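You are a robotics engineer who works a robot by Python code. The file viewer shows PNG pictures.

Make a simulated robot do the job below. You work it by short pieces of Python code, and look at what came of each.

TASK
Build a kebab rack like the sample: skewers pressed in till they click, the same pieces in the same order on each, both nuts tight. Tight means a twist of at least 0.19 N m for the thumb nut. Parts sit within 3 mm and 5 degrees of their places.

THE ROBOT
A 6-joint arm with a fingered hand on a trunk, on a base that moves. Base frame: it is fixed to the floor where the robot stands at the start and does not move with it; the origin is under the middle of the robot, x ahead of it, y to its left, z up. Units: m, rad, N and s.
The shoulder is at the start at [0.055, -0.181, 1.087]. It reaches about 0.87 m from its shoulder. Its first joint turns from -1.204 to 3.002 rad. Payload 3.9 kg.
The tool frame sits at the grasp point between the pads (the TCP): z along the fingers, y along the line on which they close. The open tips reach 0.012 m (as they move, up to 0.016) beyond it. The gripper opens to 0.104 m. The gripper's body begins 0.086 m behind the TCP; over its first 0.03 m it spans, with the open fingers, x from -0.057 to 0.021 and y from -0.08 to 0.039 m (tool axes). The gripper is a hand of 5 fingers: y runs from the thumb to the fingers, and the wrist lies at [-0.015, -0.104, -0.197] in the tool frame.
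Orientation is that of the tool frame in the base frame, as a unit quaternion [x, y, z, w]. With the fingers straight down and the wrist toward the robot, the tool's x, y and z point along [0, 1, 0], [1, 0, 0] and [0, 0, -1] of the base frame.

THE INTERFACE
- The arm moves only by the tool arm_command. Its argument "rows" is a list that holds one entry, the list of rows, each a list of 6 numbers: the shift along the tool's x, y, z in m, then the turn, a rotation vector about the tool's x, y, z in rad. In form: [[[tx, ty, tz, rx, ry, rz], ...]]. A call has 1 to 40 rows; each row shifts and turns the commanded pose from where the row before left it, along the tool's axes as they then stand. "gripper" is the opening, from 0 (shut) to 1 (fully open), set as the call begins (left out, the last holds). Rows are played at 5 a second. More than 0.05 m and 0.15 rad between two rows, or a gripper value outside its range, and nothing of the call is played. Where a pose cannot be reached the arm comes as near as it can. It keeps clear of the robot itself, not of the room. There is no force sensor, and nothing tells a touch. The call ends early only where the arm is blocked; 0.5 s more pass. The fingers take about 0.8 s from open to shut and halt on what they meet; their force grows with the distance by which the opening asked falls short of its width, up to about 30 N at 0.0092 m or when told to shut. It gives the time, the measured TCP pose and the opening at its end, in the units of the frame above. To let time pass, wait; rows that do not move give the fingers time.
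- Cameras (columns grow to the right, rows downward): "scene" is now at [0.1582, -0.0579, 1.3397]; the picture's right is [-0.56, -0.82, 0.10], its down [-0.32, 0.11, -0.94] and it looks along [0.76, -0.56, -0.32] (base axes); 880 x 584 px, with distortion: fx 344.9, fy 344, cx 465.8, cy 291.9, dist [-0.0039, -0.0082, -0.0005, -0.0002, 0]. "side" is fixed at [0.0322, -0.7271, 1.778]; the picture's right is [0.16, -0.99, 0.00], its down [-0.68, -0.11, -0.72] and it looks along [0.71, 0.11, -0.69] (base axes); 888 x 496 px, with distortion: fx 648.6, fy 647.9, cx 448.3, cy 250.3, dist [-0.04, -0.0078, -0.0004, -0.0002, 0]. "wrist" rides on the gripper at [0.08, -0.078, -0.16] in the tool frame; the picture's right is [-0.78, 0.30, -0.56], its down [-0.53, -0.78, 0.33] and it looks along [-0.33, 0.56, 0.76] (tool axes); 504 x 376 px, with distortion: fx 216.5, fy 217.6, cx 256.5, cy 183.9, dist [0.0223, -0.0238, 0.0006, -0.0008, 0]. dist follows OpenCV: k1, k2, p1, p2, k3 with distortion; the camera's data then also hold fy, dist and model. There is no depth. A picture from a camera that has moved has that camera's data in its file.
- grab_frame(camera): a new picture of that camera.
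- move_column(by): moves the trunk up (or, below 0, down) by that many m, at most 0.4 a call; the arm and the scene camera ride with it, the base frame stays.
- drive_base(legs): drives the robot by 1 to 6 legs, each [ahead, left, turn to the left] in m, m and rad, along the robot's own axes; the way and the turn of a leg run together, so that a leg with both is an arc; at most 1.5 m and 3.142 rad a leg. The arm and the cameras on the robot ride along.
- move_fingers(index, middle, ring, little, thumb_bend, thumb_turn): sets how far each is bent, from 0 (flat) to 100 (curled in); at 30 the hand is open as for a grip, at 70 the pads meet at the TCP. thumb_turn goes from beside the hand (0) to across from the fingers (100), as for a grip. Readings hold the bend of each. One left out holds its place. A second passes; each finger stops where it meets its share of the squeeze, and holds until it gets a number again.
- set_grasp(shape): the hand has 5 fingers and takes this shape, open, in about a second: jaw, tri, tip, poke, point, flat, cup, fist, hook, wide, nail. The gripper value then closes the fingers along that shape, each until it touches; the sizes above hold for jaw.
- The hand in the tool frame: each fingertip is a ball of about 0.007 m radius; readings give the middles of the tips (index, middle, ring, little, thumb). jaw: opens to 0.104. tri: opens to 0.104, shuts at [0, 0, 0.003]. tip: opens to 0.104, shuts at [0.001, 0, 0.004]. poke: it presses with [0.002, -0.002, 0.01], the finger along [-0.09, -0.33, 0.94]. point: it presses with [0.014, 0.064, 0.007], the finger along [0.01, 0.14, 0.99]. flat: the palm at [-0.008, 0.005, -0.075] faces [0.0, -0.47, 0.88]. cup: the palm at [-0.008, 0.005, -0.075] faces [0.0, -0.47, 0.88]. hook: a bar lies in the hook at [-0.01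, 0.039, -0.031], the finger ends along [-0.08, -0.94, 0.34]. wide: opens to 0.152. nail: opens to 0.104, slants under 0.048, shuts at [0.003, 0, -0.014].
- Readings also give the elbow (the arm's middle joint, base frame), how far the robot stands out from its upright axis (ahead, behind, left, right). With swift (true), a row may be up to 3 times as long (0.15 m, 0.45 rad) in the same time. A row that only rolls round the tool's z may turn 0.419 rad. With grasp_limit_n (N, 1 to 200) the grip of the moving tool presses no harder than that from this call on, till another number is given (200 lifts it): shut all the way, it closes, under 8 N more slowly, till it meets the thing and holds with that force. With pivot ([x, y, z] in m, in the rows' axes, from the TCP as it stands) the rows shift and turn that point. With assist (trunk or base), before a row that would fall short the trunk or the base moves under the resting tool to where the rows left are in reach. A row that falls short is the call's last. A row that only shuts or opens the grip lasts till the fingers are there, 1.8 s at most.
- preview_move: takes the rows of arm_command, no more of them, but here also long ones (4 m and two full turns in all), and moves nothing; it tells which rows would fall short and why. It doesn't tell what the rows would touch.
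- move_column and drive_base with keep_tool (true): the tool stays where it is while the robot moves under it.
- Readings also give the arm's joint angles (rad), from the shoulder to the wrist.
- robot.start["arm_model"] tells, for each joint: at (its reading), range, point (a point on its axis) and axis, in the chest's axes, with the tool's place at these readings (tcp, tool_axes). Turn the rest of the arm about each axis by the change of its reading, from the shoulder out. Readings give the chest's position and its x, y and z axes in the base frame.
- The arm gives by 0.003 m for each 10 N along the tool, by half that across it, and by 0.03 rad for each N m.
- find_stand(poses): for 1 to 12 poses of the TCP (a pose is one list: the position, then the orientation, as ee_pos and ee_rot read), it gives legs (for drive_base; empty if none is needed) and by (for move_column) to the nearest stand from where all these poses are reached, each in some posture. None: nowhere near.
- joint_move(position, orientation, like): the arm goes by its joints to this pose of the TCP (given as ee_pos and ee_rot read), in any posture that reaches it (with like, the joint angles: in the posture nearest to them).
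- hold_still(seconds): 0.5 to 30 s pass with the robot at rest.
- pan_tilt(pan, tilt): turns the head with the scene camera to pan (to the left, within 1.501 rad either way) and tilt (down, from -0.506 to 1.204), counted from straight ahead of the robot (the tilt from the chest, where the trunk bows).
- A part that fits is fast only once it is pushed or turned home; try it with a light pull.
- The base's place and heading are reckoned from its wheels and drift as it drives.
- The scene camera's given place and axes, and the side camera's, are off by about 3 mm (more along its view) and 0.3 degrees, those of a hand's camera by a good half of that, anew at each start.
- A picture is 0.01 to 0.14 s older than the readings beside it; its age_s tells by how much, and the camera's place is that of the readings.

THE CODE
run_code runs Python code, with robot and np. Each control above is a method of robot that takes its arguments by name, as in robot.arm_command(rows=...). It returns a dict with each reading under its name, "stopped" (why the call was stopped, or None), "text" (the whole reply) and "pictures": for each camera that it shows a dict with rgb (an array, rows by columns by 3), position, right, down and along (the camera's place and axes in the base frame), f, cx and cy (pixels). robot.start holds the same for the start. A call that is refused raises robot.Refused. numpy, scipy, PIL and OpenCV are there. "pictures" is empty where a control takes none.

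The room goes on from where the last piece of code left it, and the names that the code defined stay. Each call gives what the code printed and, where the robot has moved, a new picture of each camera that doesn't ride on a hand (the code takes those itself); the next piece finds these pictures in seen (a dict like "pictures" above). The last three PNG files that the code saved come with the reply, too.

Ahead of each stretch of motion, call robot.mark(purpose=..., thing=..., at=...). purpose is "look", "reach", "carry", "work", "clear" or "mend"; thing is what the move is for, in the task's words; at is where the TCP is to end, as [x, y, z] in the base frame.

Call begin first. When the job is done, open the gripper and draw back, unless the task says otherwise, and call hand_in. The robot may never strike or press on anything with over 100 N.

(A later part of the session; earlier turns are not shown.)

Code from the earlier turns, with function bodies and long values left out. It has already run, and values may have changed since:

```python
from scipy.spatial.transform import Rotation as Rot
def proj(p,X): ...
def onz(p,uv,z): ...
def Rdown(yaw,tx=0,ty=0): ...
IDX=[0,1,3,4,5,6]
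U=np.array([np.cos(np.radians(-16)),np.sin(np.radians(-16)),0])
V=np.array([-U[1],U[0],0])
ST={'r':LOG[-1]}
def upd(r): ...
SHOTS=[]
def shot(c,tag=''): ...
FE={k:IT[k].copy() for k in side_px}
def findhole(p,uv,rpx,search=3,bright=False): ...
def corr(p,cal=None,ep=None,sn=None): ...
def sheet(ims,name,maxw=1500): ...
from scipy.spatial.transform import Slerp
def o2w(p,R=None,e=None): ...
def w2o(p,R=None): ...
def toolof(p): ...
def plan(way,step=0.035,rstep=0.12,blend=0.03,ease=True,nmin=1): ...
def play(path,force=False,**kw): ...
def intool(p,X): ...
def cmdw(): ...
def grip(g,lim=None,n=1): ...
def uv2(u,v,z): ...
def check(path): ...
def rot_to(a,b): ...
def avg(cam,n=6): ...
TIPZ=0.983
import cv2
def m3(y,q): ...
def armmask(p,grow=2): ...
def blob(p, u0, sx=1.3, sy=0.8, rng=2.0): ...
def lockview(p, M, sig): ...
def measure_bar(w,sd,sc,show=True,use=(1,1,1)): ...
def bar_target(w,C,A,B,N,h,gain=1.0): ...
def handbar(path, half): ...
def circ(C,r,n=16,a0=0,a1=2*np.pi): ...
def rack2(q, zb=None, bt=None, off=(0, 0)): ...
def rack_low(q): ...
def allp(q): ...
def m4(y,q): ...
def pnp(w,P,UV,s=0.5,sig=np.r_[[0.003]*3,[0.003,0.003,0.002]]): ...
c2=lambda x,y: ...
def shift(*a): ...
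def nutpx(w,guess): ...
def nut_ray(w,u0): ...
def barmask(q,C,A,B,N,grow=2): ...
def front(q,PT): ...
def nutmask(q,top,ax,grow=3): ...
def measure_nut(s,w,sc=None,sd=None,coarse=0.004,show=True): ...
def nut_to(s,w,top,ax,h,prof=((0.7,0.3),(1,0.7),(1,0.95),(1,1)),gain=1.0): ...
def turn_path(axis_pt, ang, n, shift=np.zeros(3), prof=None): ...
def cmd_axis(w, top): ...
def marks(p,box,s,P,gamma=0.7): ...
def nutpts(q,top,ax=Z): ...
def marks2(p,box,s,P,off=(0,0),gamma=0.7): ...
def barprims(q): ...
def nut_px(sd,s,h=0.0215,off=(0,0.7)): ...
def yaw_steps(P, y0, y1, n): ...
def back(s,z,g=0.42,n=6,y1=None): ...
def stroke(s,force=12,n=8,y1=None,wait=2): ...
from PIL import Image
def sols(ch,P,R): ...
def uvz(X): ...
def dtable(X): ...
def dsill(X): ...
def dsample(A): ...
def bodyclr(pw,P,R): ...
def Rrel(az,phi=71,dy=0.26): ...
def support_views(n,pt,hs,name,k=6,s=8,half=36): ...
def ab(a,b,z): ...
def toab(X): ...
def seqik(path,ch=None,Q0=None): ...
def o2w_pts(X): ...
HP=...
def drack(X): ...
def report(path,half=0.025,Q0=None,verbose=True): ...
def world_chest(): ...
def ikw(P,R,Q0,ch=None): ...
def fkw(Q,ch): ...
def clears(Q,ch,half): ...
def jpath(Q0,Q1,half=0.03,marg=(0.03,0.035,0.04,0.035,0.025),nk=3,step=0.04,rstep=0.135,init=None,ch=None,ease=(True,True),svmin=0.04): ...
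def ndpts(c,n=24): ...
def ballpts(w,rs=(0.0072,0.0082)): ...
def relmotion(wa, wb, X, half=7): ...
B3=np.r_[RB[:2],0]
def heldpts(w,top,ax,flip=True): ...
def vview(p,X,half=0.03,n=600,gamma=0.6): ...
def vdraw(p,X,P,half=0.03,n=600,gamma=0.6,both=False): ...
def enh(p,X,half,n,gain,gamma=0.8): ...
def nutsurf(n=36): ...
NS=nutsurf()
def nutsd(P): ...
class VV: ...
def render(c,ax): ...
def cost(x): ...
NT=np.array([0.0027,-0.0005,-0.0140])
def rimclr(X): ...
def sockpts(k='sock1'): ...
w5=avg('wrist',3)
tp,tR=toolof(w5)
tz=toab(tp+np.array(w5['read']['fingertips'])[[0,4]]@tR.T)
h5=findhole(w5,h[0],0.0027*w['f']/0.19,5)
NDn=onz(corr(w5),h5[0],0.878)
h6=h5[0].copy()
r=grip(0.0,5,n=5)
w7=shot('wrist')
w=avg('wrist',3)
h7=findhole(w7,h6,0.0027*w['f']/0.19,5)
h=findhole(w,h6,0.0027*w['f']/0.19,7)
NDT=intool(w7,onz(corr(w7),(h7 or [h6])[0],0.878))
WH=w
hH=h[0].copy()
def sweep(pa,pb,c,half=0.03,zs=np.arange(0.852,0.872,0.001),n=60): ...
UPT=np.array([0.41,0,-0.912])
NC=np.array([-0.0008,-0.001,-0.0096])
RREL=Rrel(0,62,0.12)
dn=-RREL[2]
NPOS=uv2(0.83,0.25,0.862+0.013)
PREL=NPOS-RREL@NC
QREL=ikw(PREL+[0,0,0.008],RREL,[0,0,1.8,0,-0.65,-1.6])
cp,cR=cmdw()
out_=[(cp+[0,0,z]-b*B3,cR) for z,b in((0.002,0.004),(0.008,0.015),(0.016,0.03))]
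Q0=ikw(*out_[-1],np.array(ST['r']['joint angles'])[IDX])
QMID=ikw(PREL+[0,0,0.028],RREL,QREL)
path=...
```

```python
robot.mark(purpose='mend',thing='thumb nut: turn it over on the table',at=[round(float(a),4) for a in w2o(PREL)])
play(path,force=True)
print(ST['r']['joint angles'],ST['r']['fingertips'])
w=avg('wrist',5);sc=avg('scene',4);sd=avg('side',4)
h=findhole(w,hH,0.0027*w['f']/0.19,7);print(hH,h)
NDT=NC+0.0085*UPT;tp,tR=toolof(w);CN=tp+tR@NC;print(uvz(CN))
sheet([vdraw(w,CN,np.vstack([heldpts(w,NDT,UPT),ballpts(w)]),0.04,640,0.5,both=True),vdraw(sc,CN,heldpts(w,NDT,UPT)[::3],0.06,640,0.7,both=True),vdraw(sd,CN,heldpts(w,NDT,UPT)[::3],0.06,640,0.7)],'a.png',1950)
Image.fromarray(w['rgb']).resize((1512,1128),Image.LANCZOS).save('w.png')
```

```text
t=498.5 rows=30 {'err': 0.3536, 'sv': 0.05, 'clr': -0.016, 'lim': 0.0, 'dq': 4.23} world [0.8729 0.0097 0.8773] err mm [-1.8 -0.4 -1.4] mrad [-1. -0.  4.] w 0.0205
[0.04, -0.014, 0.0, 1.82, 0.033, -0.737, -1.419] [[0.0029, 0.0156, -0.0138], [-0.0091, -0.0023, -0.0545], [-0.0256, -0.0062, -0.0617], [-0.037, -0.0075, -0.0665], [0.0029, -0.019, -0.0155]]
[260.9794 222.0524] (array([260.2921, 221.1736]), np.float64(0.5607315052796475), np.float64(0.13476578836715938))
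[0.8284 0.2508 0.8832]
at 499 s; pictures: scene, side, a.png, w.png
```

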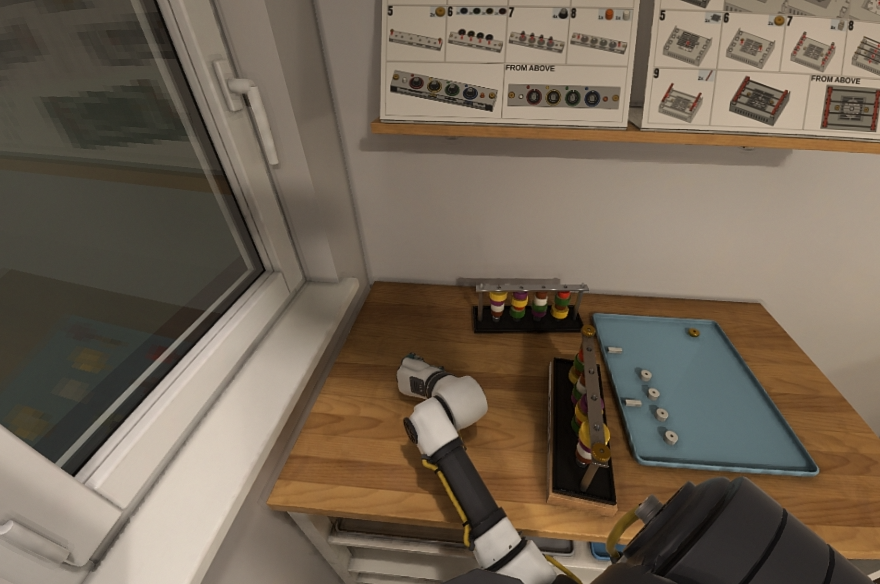

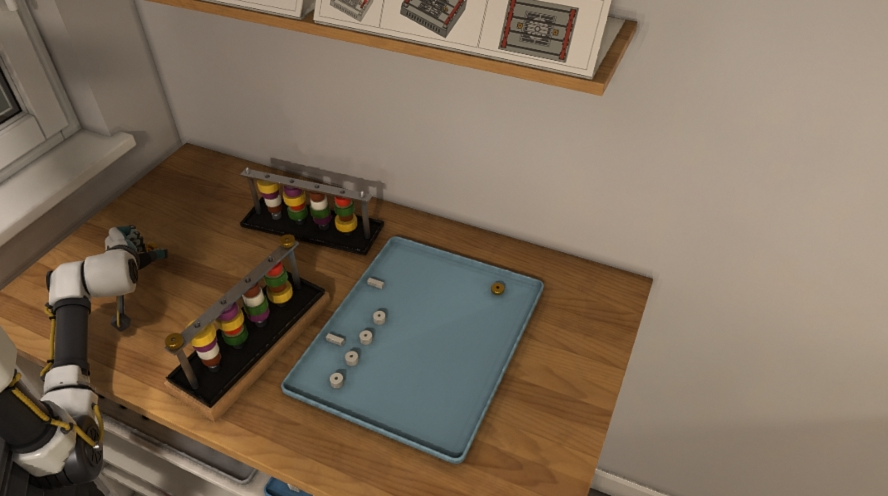

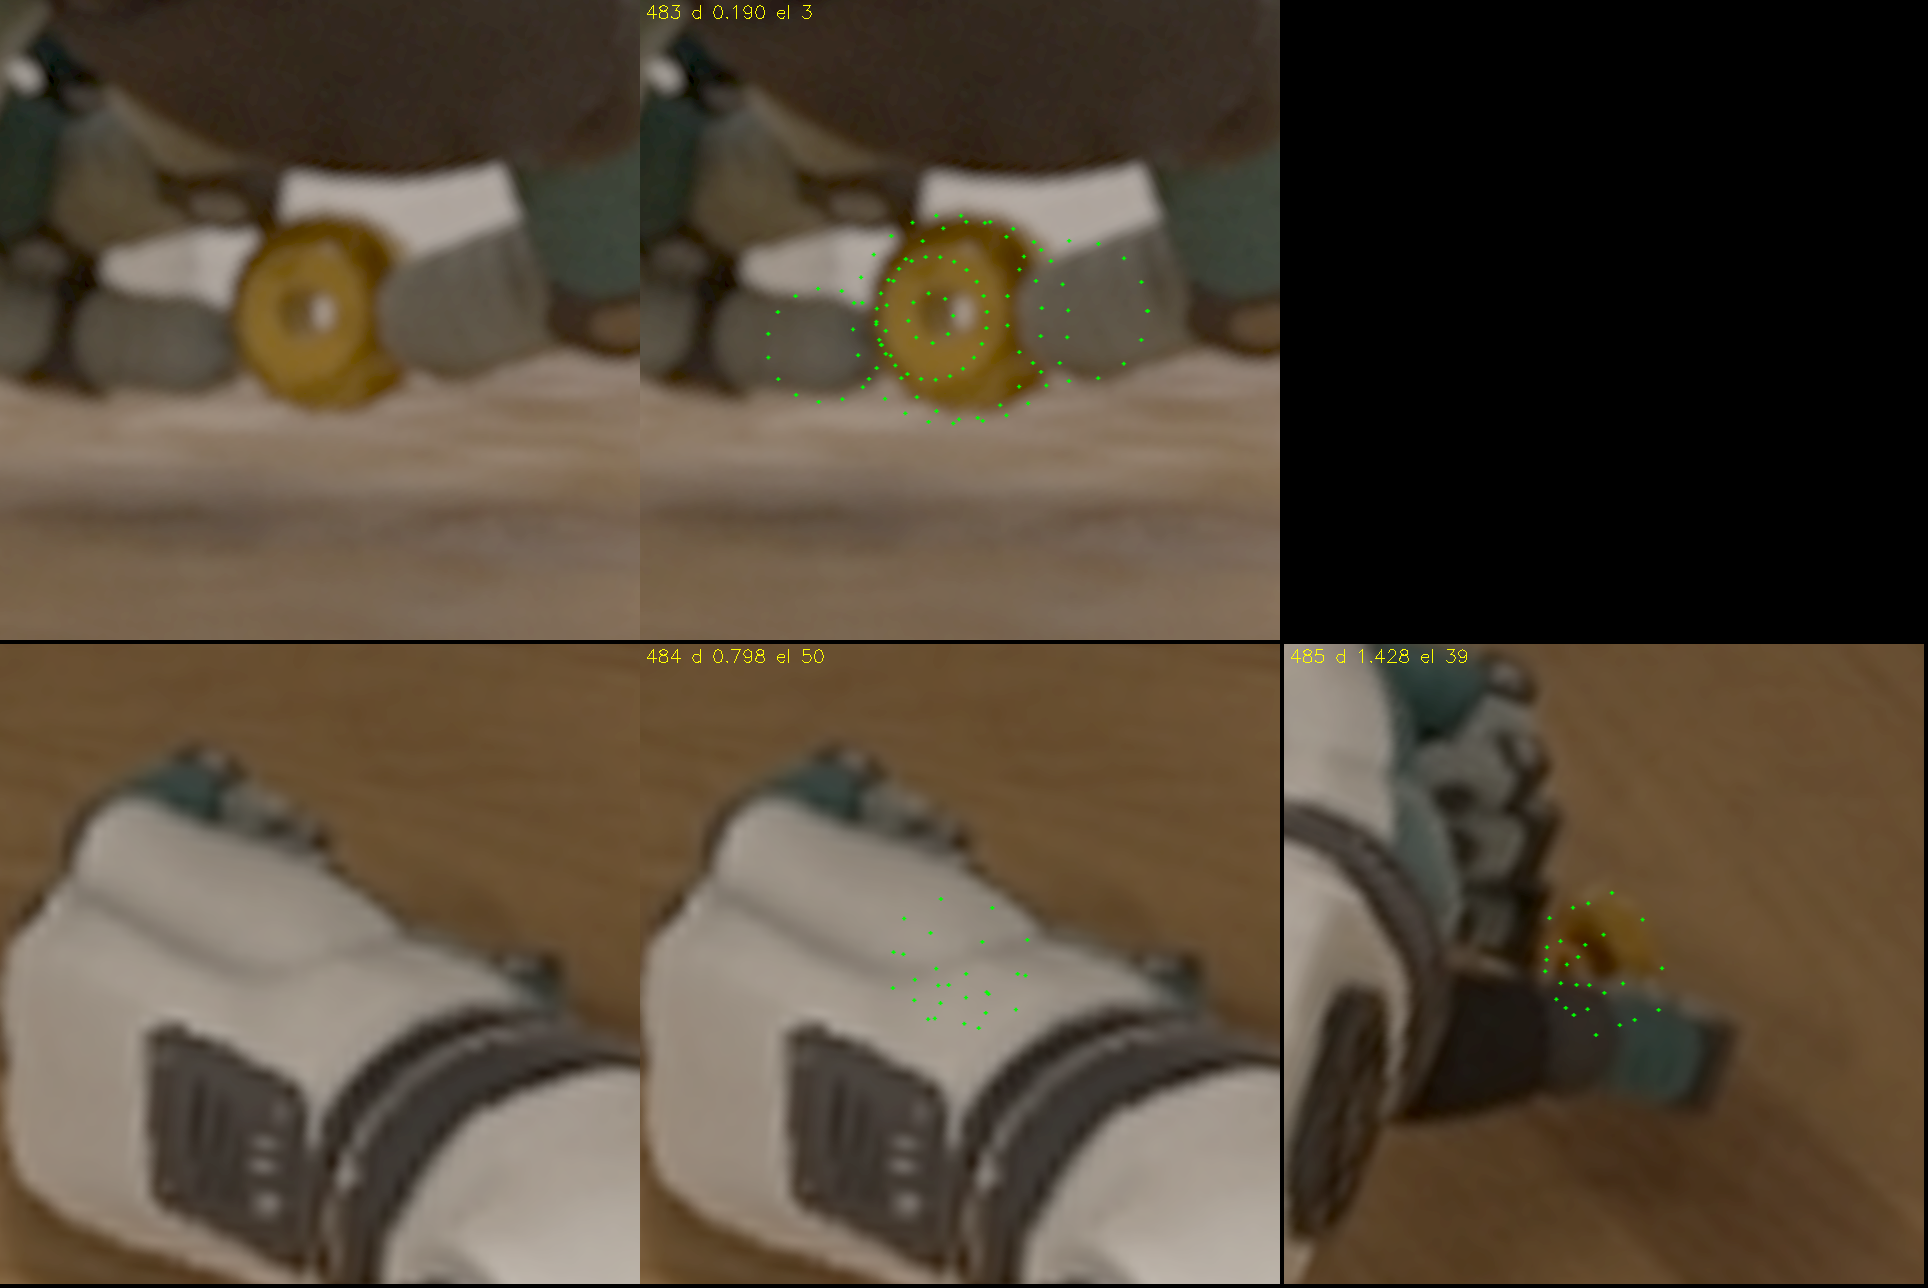

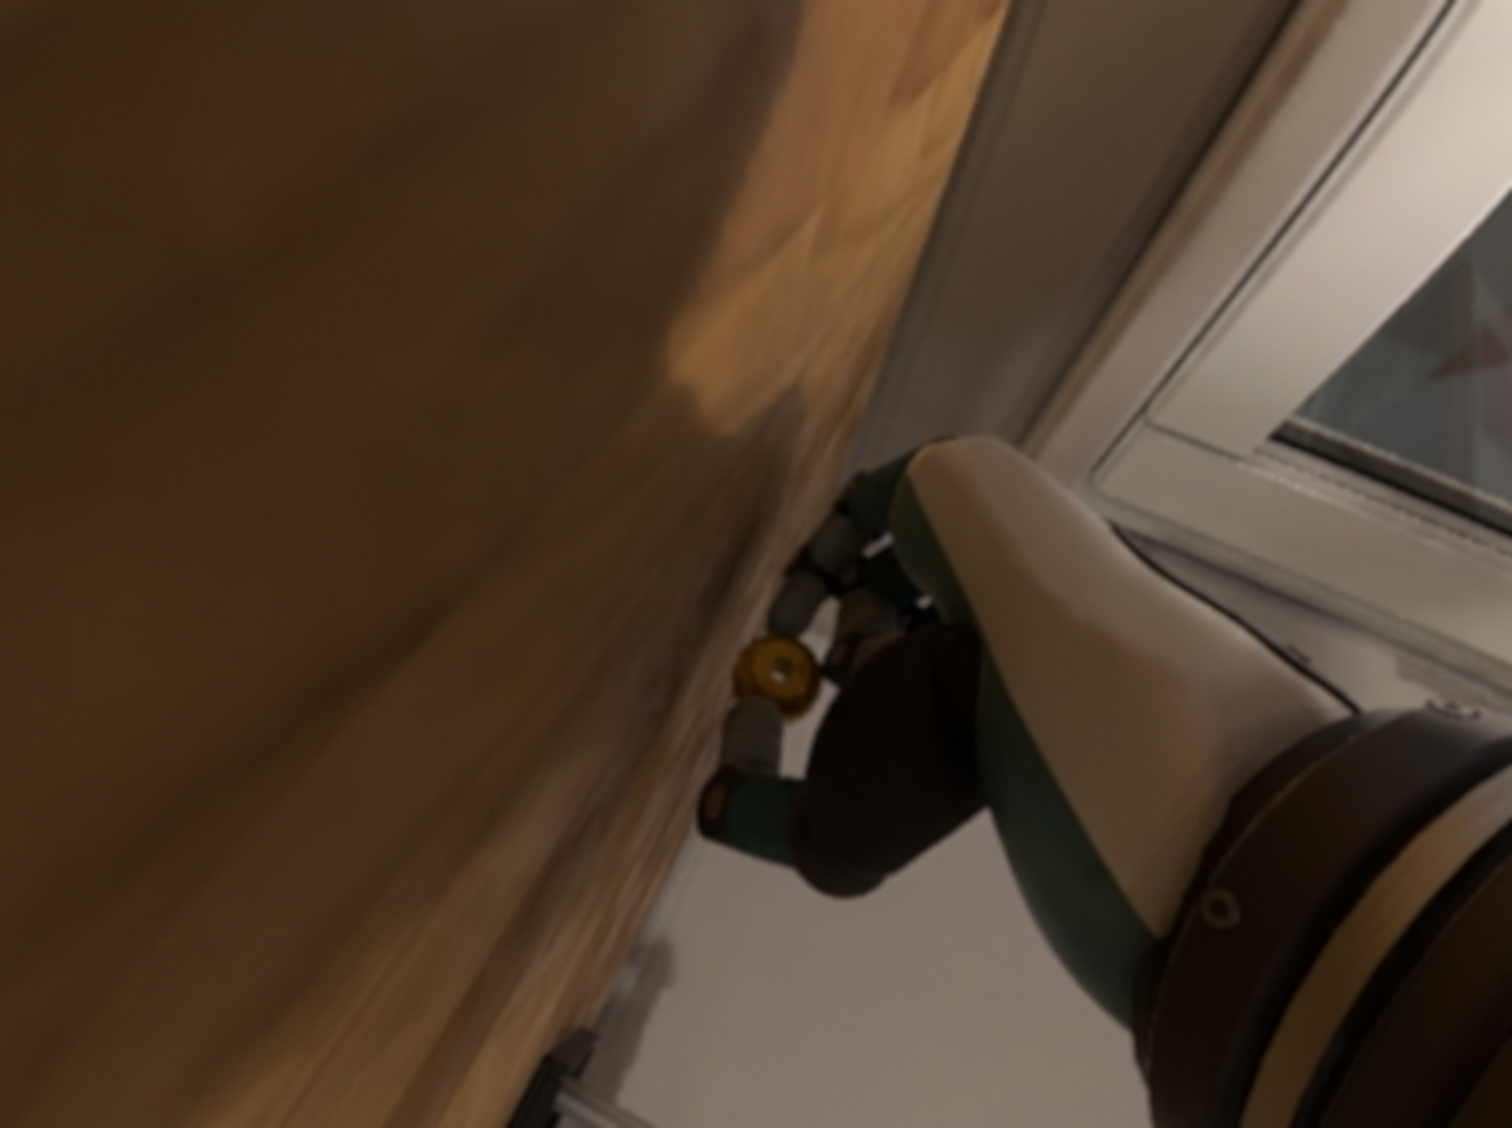

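```python
cp,cR=cmdw();w9=w
play([w2o(cp+[0,0,-z],cR) for z in (0.005,0.010,0.0128)],force=True)
w=avg('wrist',4);tp,tR=toolof(w);CN=tp+tR@NC;print(uvz(CN),findhole(w,hH,0.0027*w['f']/0.19,7))
Image.fromarray(vdraw(w,CN,np.vstack([heldpts(w,NDT,UPT)]),0.04,900,0.5,both=True)).save('a.png')
```

```text
t=500.1 rows=3 {'err': 0.0, 'sv': 0.077, 'clr': -0.029, 'lim': 0.4, 'dq': 0.02} world [0.8752 0.0106 0.8645] err mm [ 0.5  0.5 -1.4] mrad [ 1. -1.  3.] w 0.0207
[0.8292 0.2519 0.8707] None
at 500 s; pictures: scene, side, a.png
```

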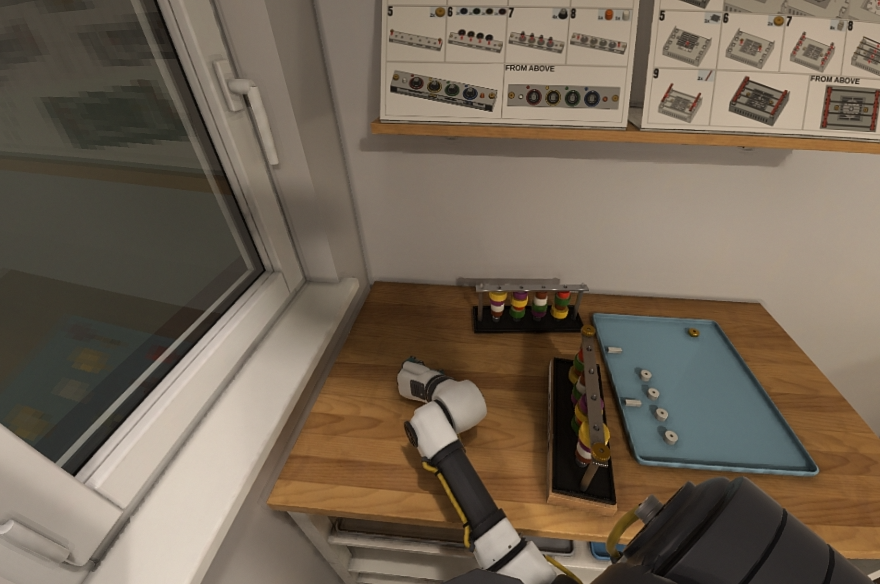

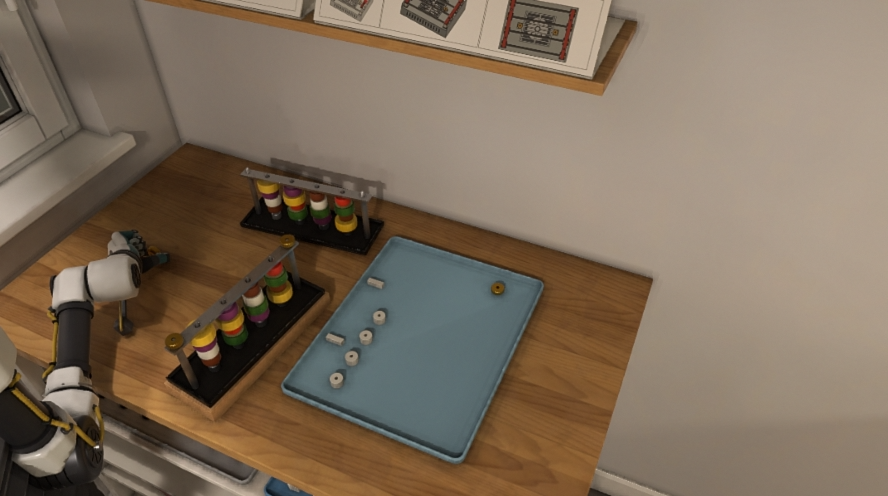

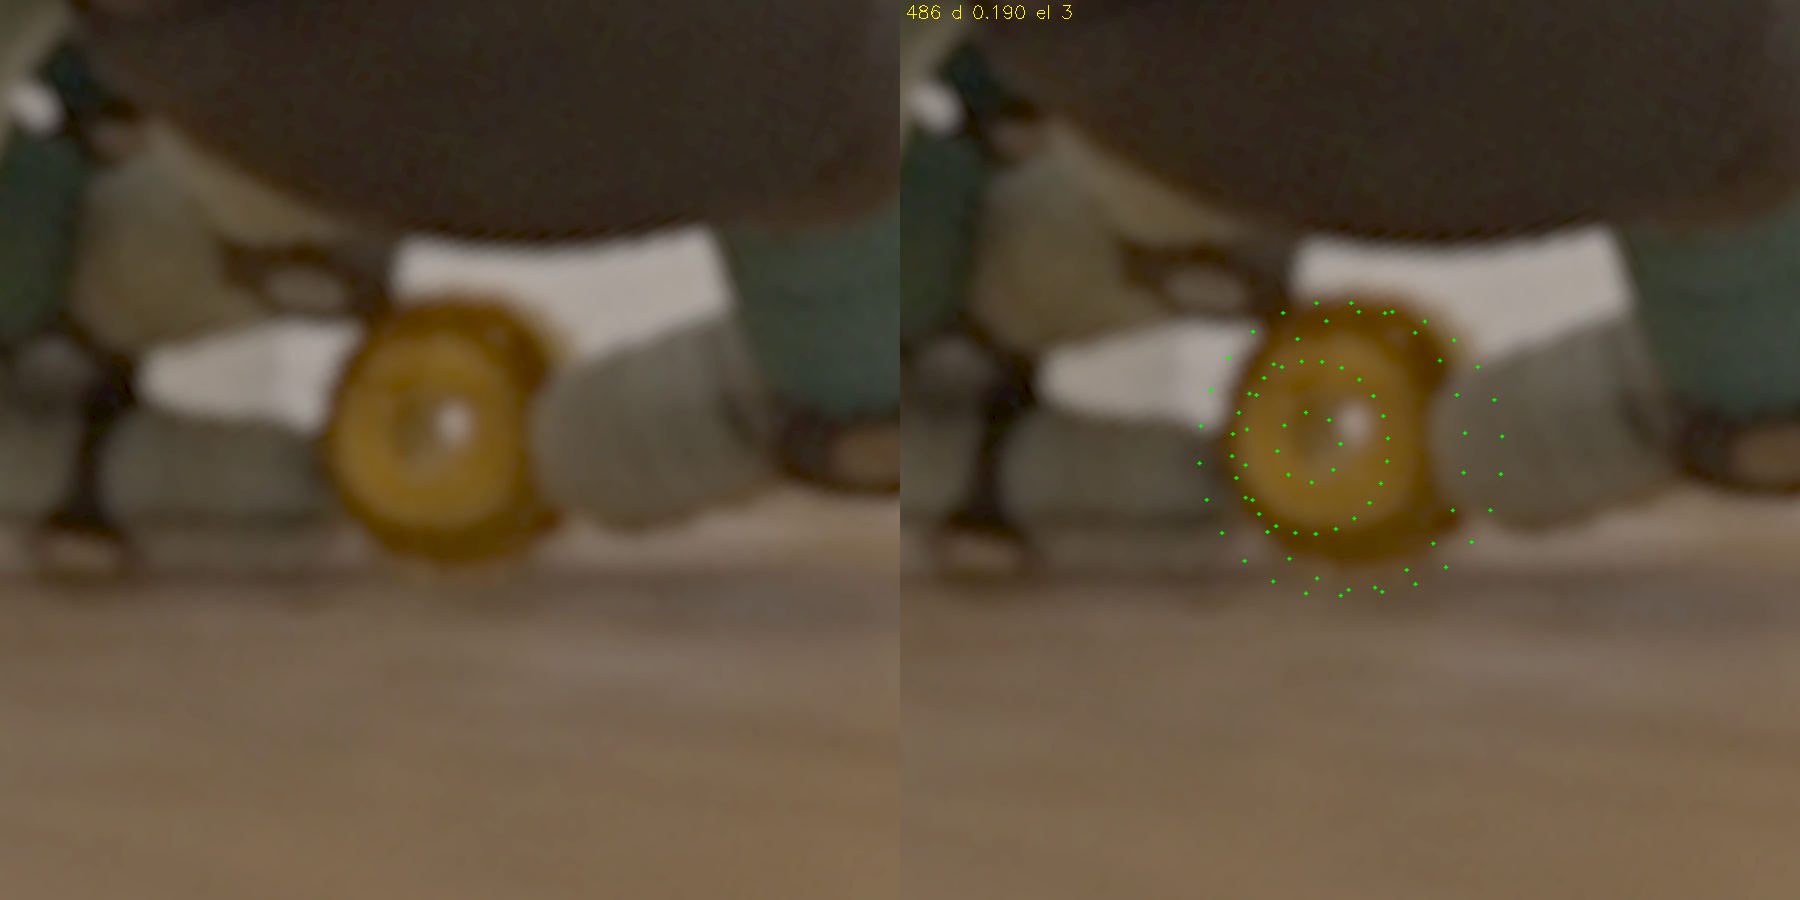

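```python
TZ=0.860
r=grip(0.36,n=2)
w=avg('wrist',3);w10=shot('wrist');sd=avg('side',3)
sheet([vdraw(w,CN,np.vstack([heldpts(w,NDT,UPT)]),0.04,640,0.5,both=True),vview(w10,CN,0.04,640,0.5)[0],vview(sd,CN,0.06,640,0.6)[0]],'a.png',1950)
```

```text
t 501.6 w 0.0428 [62.0, 93.0, 95.0, 96.0, 43.0, 100.0] [[0.0012, 0.0292, -0.0142], [-0.0089, -0.0046, -0.047], [-0.024, -0.007, -0.0548], [-0.0359, -0.0076, -0.0616], [0.002, -0.0269, -0.0151]]
at 502 s; pictures: scene, side, a.png
```

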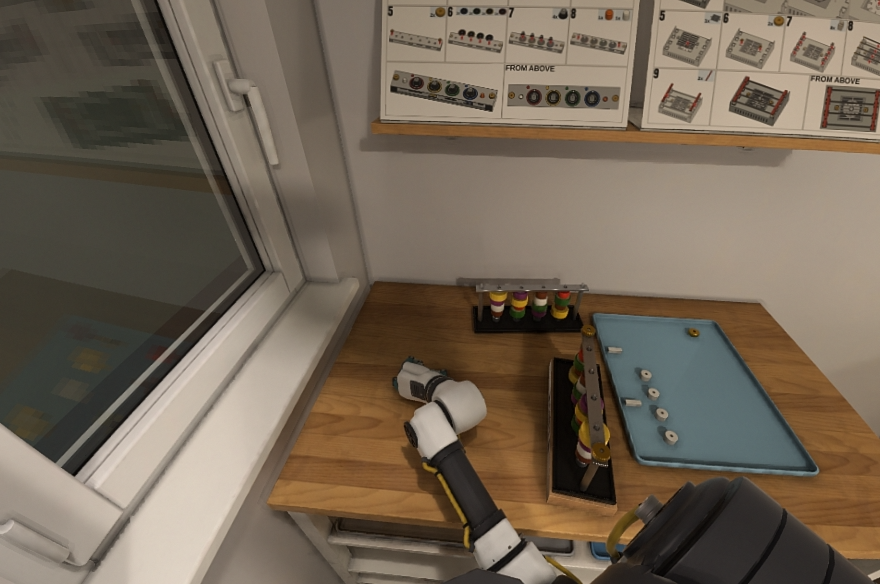

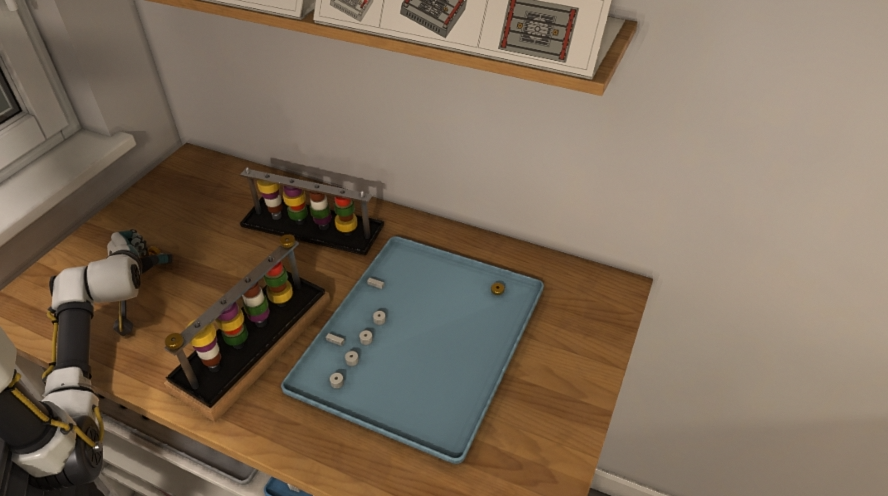

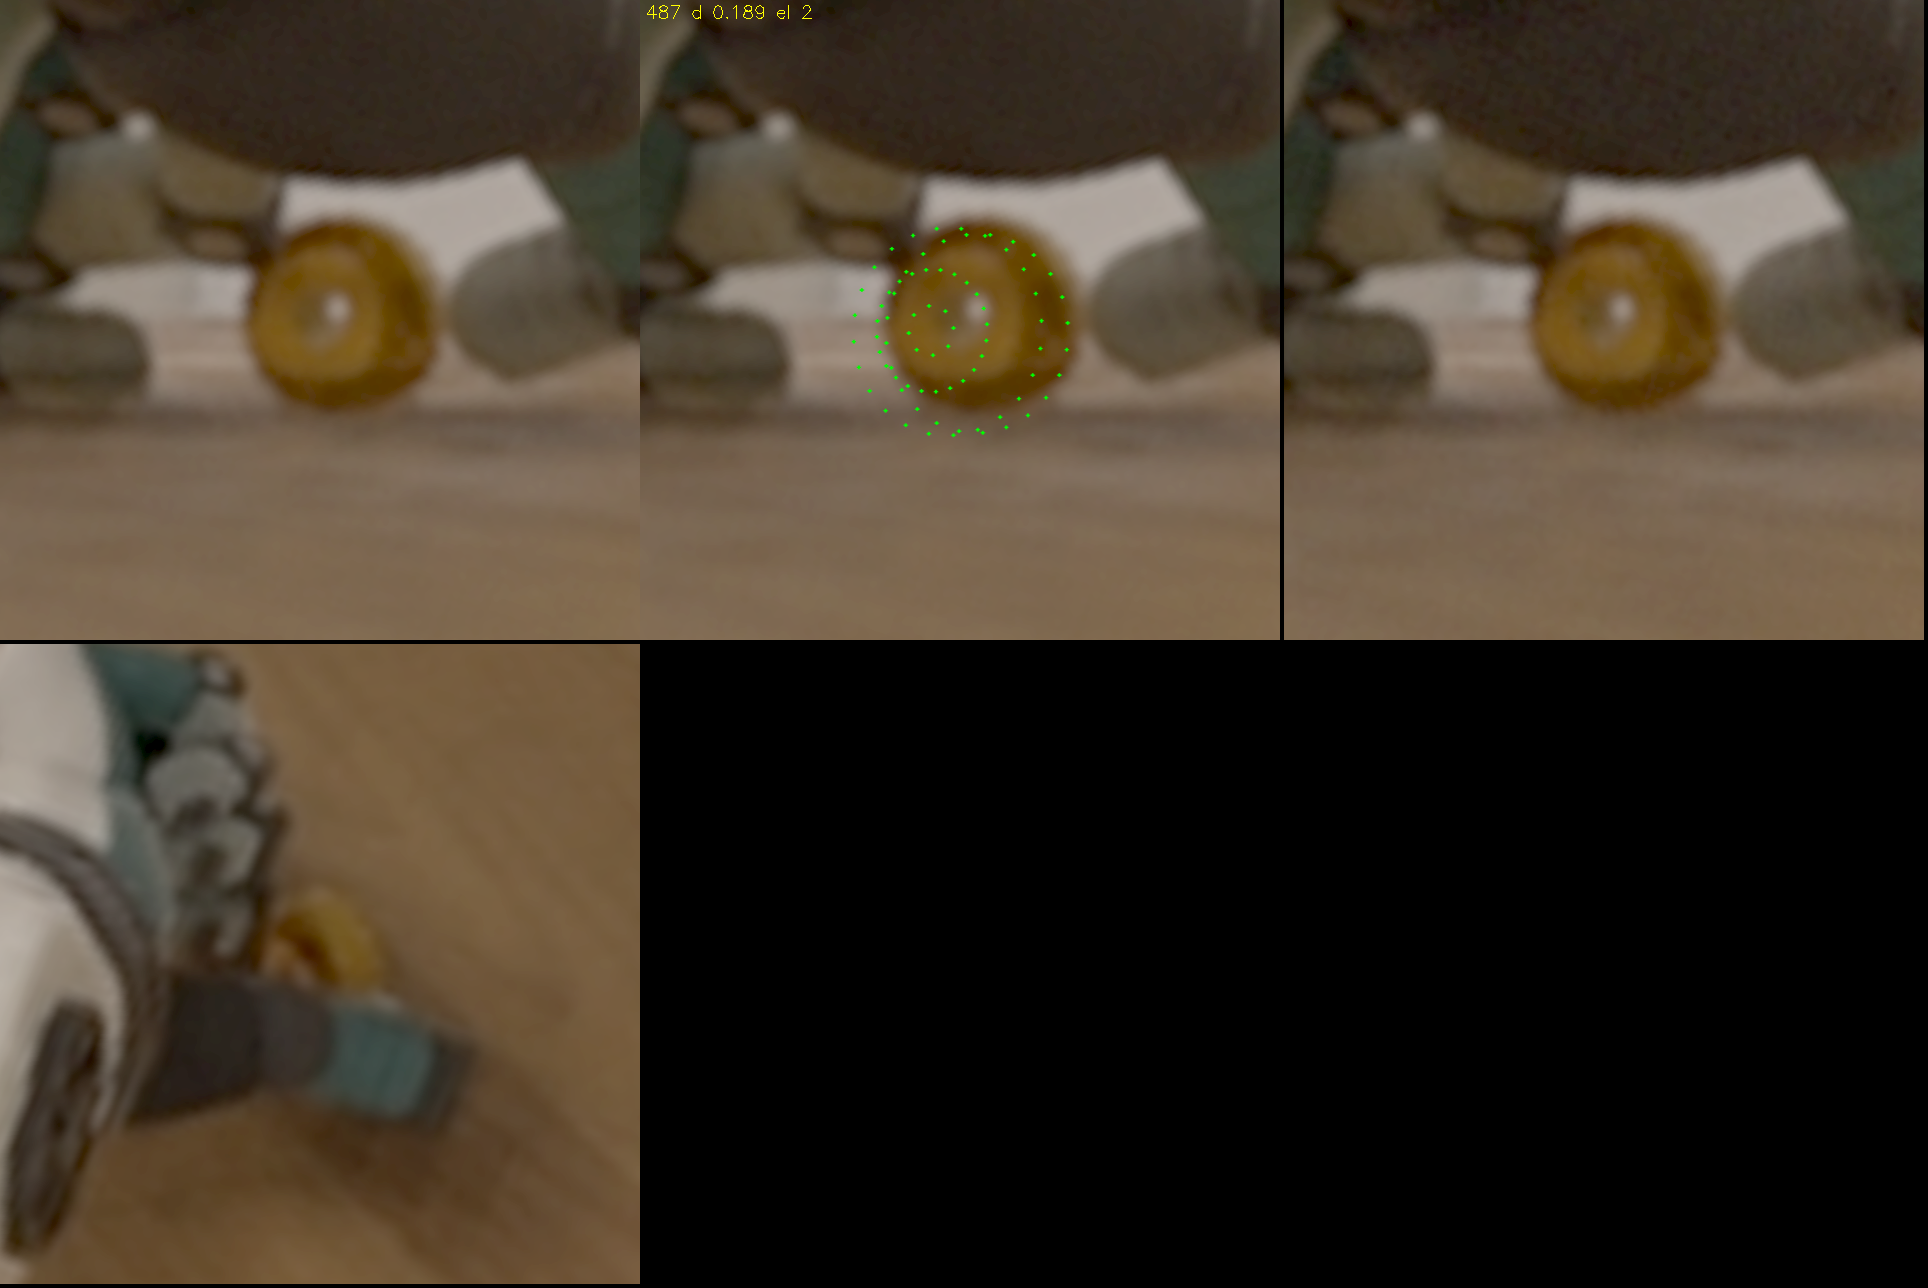

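```python
CE=CN-0.0025*V;CE[2]=TZ+0.0127;print(uvz(CE))
cp,cR=cmdw();YN=62;RN=Rdown(YN)
THB=np.array([0.0003,-0.026,0.002])
PB=CE+0.018*U-RN@THB;PB[2]=0.912
way=[(cp+[0,0,0.006]+0.002*V-0.001*U,cR),(cp+[0,0,0.018]+0.004*V-0.003*U,cR)]
path=[w2o(*a_) for a_ in way];sv_=ST['cmd'];ST['cmd']=path[-1]
Rm=Slerp([0,1],Rot.from_matrix([cR,RN]))(0.35).as_matrix()
path+=plan([w2o(cp+[0,0,0.040]+0.008*V,Rm),w2o(PB,RN)],rstep=0.135,ease=True);ST['cmd']=sv_
_=report(path,0.03)
for p_,R_ in path:
    p_,R_=o2w(p_,R_);H=np.vstack([HP,[[0.002,0.029,-0.014,.0072],[0.002,-0.027,-0.015,.0082],[-0.01,0.004,-0.028,.008]]]);X=p_+H[:,:3]@R_.T
    print(round(float(((nutsd((X-CE)@rot_to(np.array([0,0,1.]),-U))-H[:,3])*1e3).min()),1),end=' ')
```

```text
[0.8292 0.2494 0.8727]
[0.837 0.253 0.872] [ 0.05 -0.    1.79  0.04 -0.71 -1.41] [  0.    78.71   0.4    0.02  57.18 127.55 137.31  -3.39 188.72]
[0.835 0.255 0.884] [ 0.05 -0.01  1.82  0.03 -0.75 -1.41] [  0.    81.41   0.39   0.04  61.12 130.74 135.31   8.61 191.39]
[0.836 0.255 0.887] [ 0.08 -0.01  1.83  0.04 -0.82 -1.36] [  0.    84.96   0.39   0.07  61.5  126.28 134.14  12.24 191.52]
[0.836 0.257 0.894] [ 0.13  0.01  1.85  0.07 -0.96 -1.27] [  0.    89.44   0.42   0.14  64.36 116.22 132.09  19.48 191.89]
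[0.838 0.258 0.901] [ 0.19  0.04  1.85  0.12 -1.1  -1.16] [  0.    91.42   0.45   0.14  65.92 102.89 130.2   27.28 192.41]
[0.839 0.26  0.906] [ 0.25  0.08  1.83  0.19 -1.21 -1.05] [  0.    92.15   0.48   0.12  60.49  85.66 128.17  32.44 192.72]
[0.842 0.263 0.907] [ 0.31  0.12  1.79  0.27 -1.3  -0.95] [  0.    93.2    0.52   0.1   58.28  69.45 125.93  34.67 190.04]
[0.845 0.266 0.909] [ 0.37  0.15  1.74  0.35 -1.38 -0.85] [  0.    94.95   0.56   0.1   62.5   55.19 124.02  36.26 182.44]
[0.847 0.269 0.91 ] [ 0.43  0.19  1.67  0.44 -1.43 -0.76] [  0.    97.59   0.57   0.09  72.24  43.7  122.57  37.79 172.56]
[0.85  0.272 0.911] [ 0.49  0.23  1.59  0.54 -1.48 -0.68] [  0.   101.16   0.53   0.09  84.42  35.68 121.56  39.26 159.64]
[0.852 0.274 0.912] [ 0.54  0.25  1.53  0.61 -1.51 -0.63] [  0.   103.97   0.5    0.07  94.18  32.21 121.07  40.32 150.14]
[0.853 0.275 0.912] [ 0.56  0.26  1.49  0.64 -1.52 -0.6 ] [  0.   103.07   0.49   0.03  98.92  31.37 120.91  40.8  145.78]
n 12 err 0.0 sv 79.0 lim 0.39 dq 0.14 arm-table/sample/sill/hand-table/rack [ 57.2  31.4 120.9  -3.4 145.8]
3.6 8.2 10.3 15.4 21.8 26.1 27.7 28.9 30.4 32.2 33.9 34.7
at 502 s; pictures: none, as the robot has not moved
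```

```python
ch=world_chest()
for y_ in (30,40,50,62,74,85,95):
    o=[]
    for P_ in (uv2(0.813,0.249,0.874),uv2(0.845,0.274,0.883),uv2(0.813,0.249,0.92)):
        q=ikw(P_,Rdown(y_),[0.56,0.26,1.49,0.64,-1.52,-0.6]);_,_,sv,C=clears(q[None],ch,0.03);o.append((C[0,:2]*1e3).round(0))
    print(y_,q.round(2),*o)
```

```text
30 [ 0.35  0.14  1.83  0.19 -1.51 -0.05] [57. 68.] [68. 70.] [60. 62.]
40 [ 0.36  0.2   1.82  0.36 -1.52 -0.18] [57. 49.] [71. 54.] [62. 41.]
50 [ 0.38  0.25  1.79  0.52 -1.54 -0.32] [61. 32.] [78. 41.] [68. 23.]
62 [ 0.41  0.3   1.74  0.68 -1.58 -0.5 ] [69. 15.] [89. 32.] [78.  7.]
74 [ 0.47  0.33  1.67  0.82 -1.64 -0.69] [80.  6.] [103.  31.] [89. -0.]
85 [ 0.53  0.34  1.58  0.91 -1.71 -0.87] [91.  7.] [118.  40.] [100.   2.]
95 [ 0.59  0.34  1.49  0.95 -1.79 -1.04] [102.  15.] [134.  56.] [111.  13.]
at 502 s; pictures: none, as the robot has not moved
```

```python
YN=40;RN=Rdown(YN);PB=CE+0.018*U-RN@THB;PB[2]=0.912;cp,cR=cmdw()
path=[w2o(*a_) for a_ in way];sv_=ST['cmd'];ST['cmd']=path[-1]
Rm=Slerp([0,1],Rot.from_matrix([cR,RN]))(0.35).as_matrix()
path+=plan([w2o(cp+[0,0,0.040]+0.008*V,Rm),w2o(PB,RN)],rstep=0.135,ease=True);ST['cmd']=sv_
_=report(path,0.03,verbose=False)
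robot.mark(purpose='mend',thing='thumb nut: tip it onto its collar',at=[round(float(a),4) for a in w2o(PB)])
play(path,force=True)
r=upd(robot.set_grasp(shape='tri'))
w=avg('wrist',4);sd=avg('side',3);sc=avg('scene',3)
def edgepts(c,ax): return np.vstack(NS[1:3]+NS[4:6])[::2]@rot_to(np.array([0,0,1.]),ax).T+c
sheet([vdraw(w,CE,edgepts(CE,-U),0.04,640,0.6,both=True),vdraw(sd,CE,edgepts(CE,-U)[::3],0.05,640,0.7,both=True),vdraw(sc,CE,edgepts(CE,-U)[::3],0.05,640,0.7)],'a.png',1950)
```

```text
n 13 err 0.0 sv 79.0 lim 0.39 dq 0.13 arm-table/sample/sill/hand-table/rack [ 57.2  45.6 126.3  -3.4 140. ]
t=505.3 rows=13 {'err': 0.0, 'sv': 0.079, 'clr': -0.023, 'lim': 0.39, 'dq': 0.13} world [0.9031 0.0246 0.9086] err mm [-0.1  1.9 -3.4] mrad [ 2. -1.  3.] w 0.0377
at 508 s; pictures: scene, side, a.png
```

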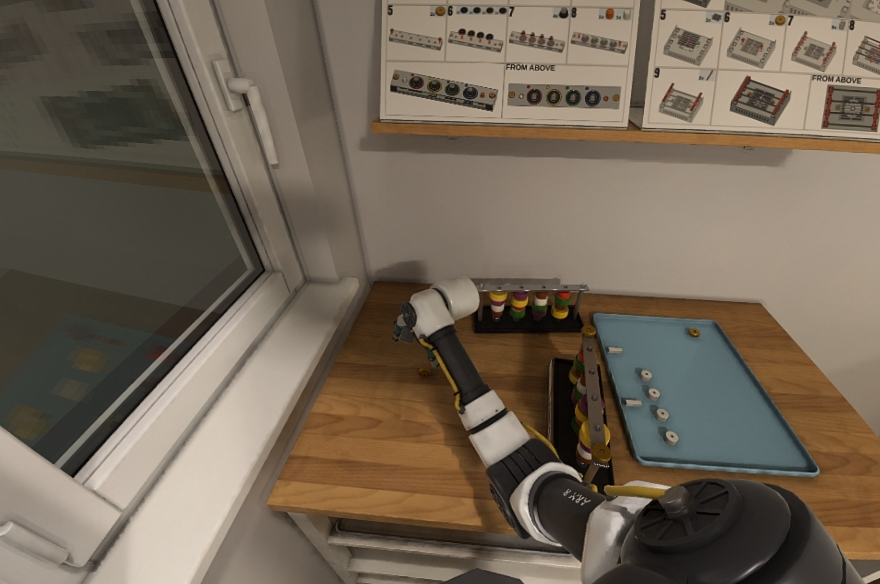

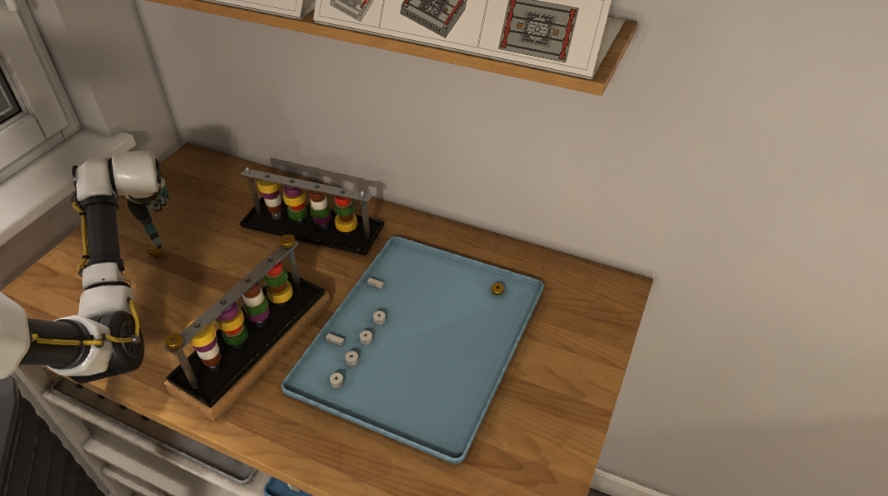

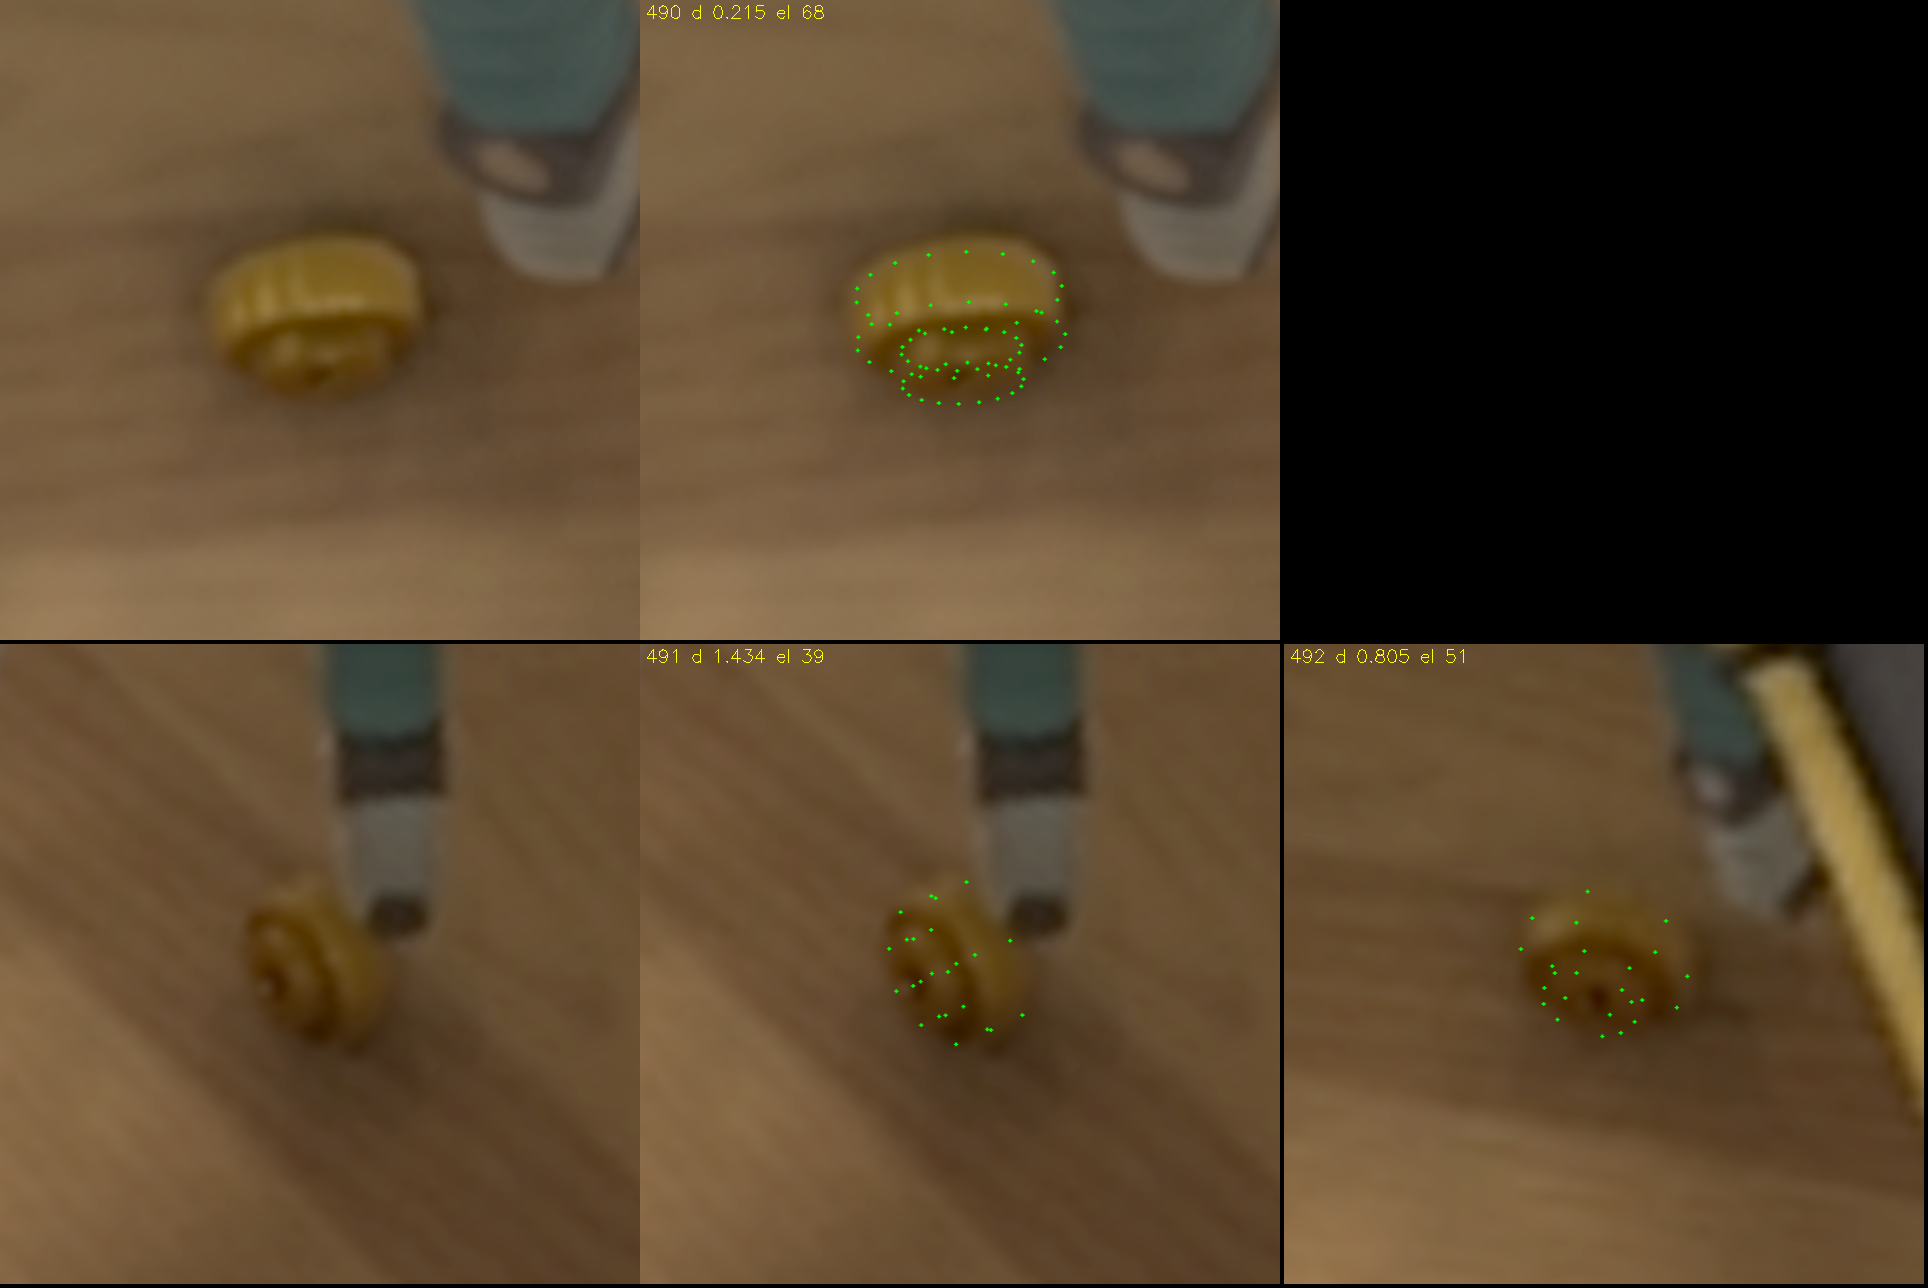

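```python
cp,cR=cmdw();tp,tR=toolof(w);off=cp-tp;off[2]=0.0015
def thumb_at(du,z): P=CE+du*U+0.0005*V-RN@THB;P[2]=z+0.002;return w2o(P+off,cR)
path=[thumb_at(du,z) for du,z in((0.020,0.909),(0.021,0.905),(0.021,0.897),(0.021,0.887),(0.019,0.882),(0.014,0.8815),(0.0095,0.8815),(0.005,0.8818),(0.002,0.883))]
_=report(path,0.027,verbose=False)
robot.mark(purpose='mend',thing='thumb nut: tip it onto its collar',at=[round(float(a),4) for a in path[-1][0]])
play(path,force=True,gripper=0.36)
w=avg('wrist',4);sd=avg('side',3);sc=avg('scene',3)
NG=CE-0.016*U;NG[2]=TZ+0.013
sheet([vdraw(w,NG,ndpts(NG)[:8],0.05,640,0.6,both=True),vdraw(sd,NG,ndpts(NG)[:8],0.06,640,0.7),vdraw(sc,NG,ndpts(NG)[:8],0.06,640,0.7)],'a.png',1950)
```

```text
n 9 err 0.0 sv 102.0 lim 0.57 dq 0.03 arm-table/sample/sill/hand-table/rack [ 70.8  42.4 135.9  13.8 132.3]
t=510.7 rows=9 {'err': 0.0, 'sv': 0.102, 'clr': 0.04, 'lim': 0.57, 'dq': 0.03} world [0.8867 0.0266 0.8838] err mm [-1.3  1.7 -2.7] mrad [-1. -2.  1.] w 0.0364
at 511 s; pictures: scene, side, a.png
```

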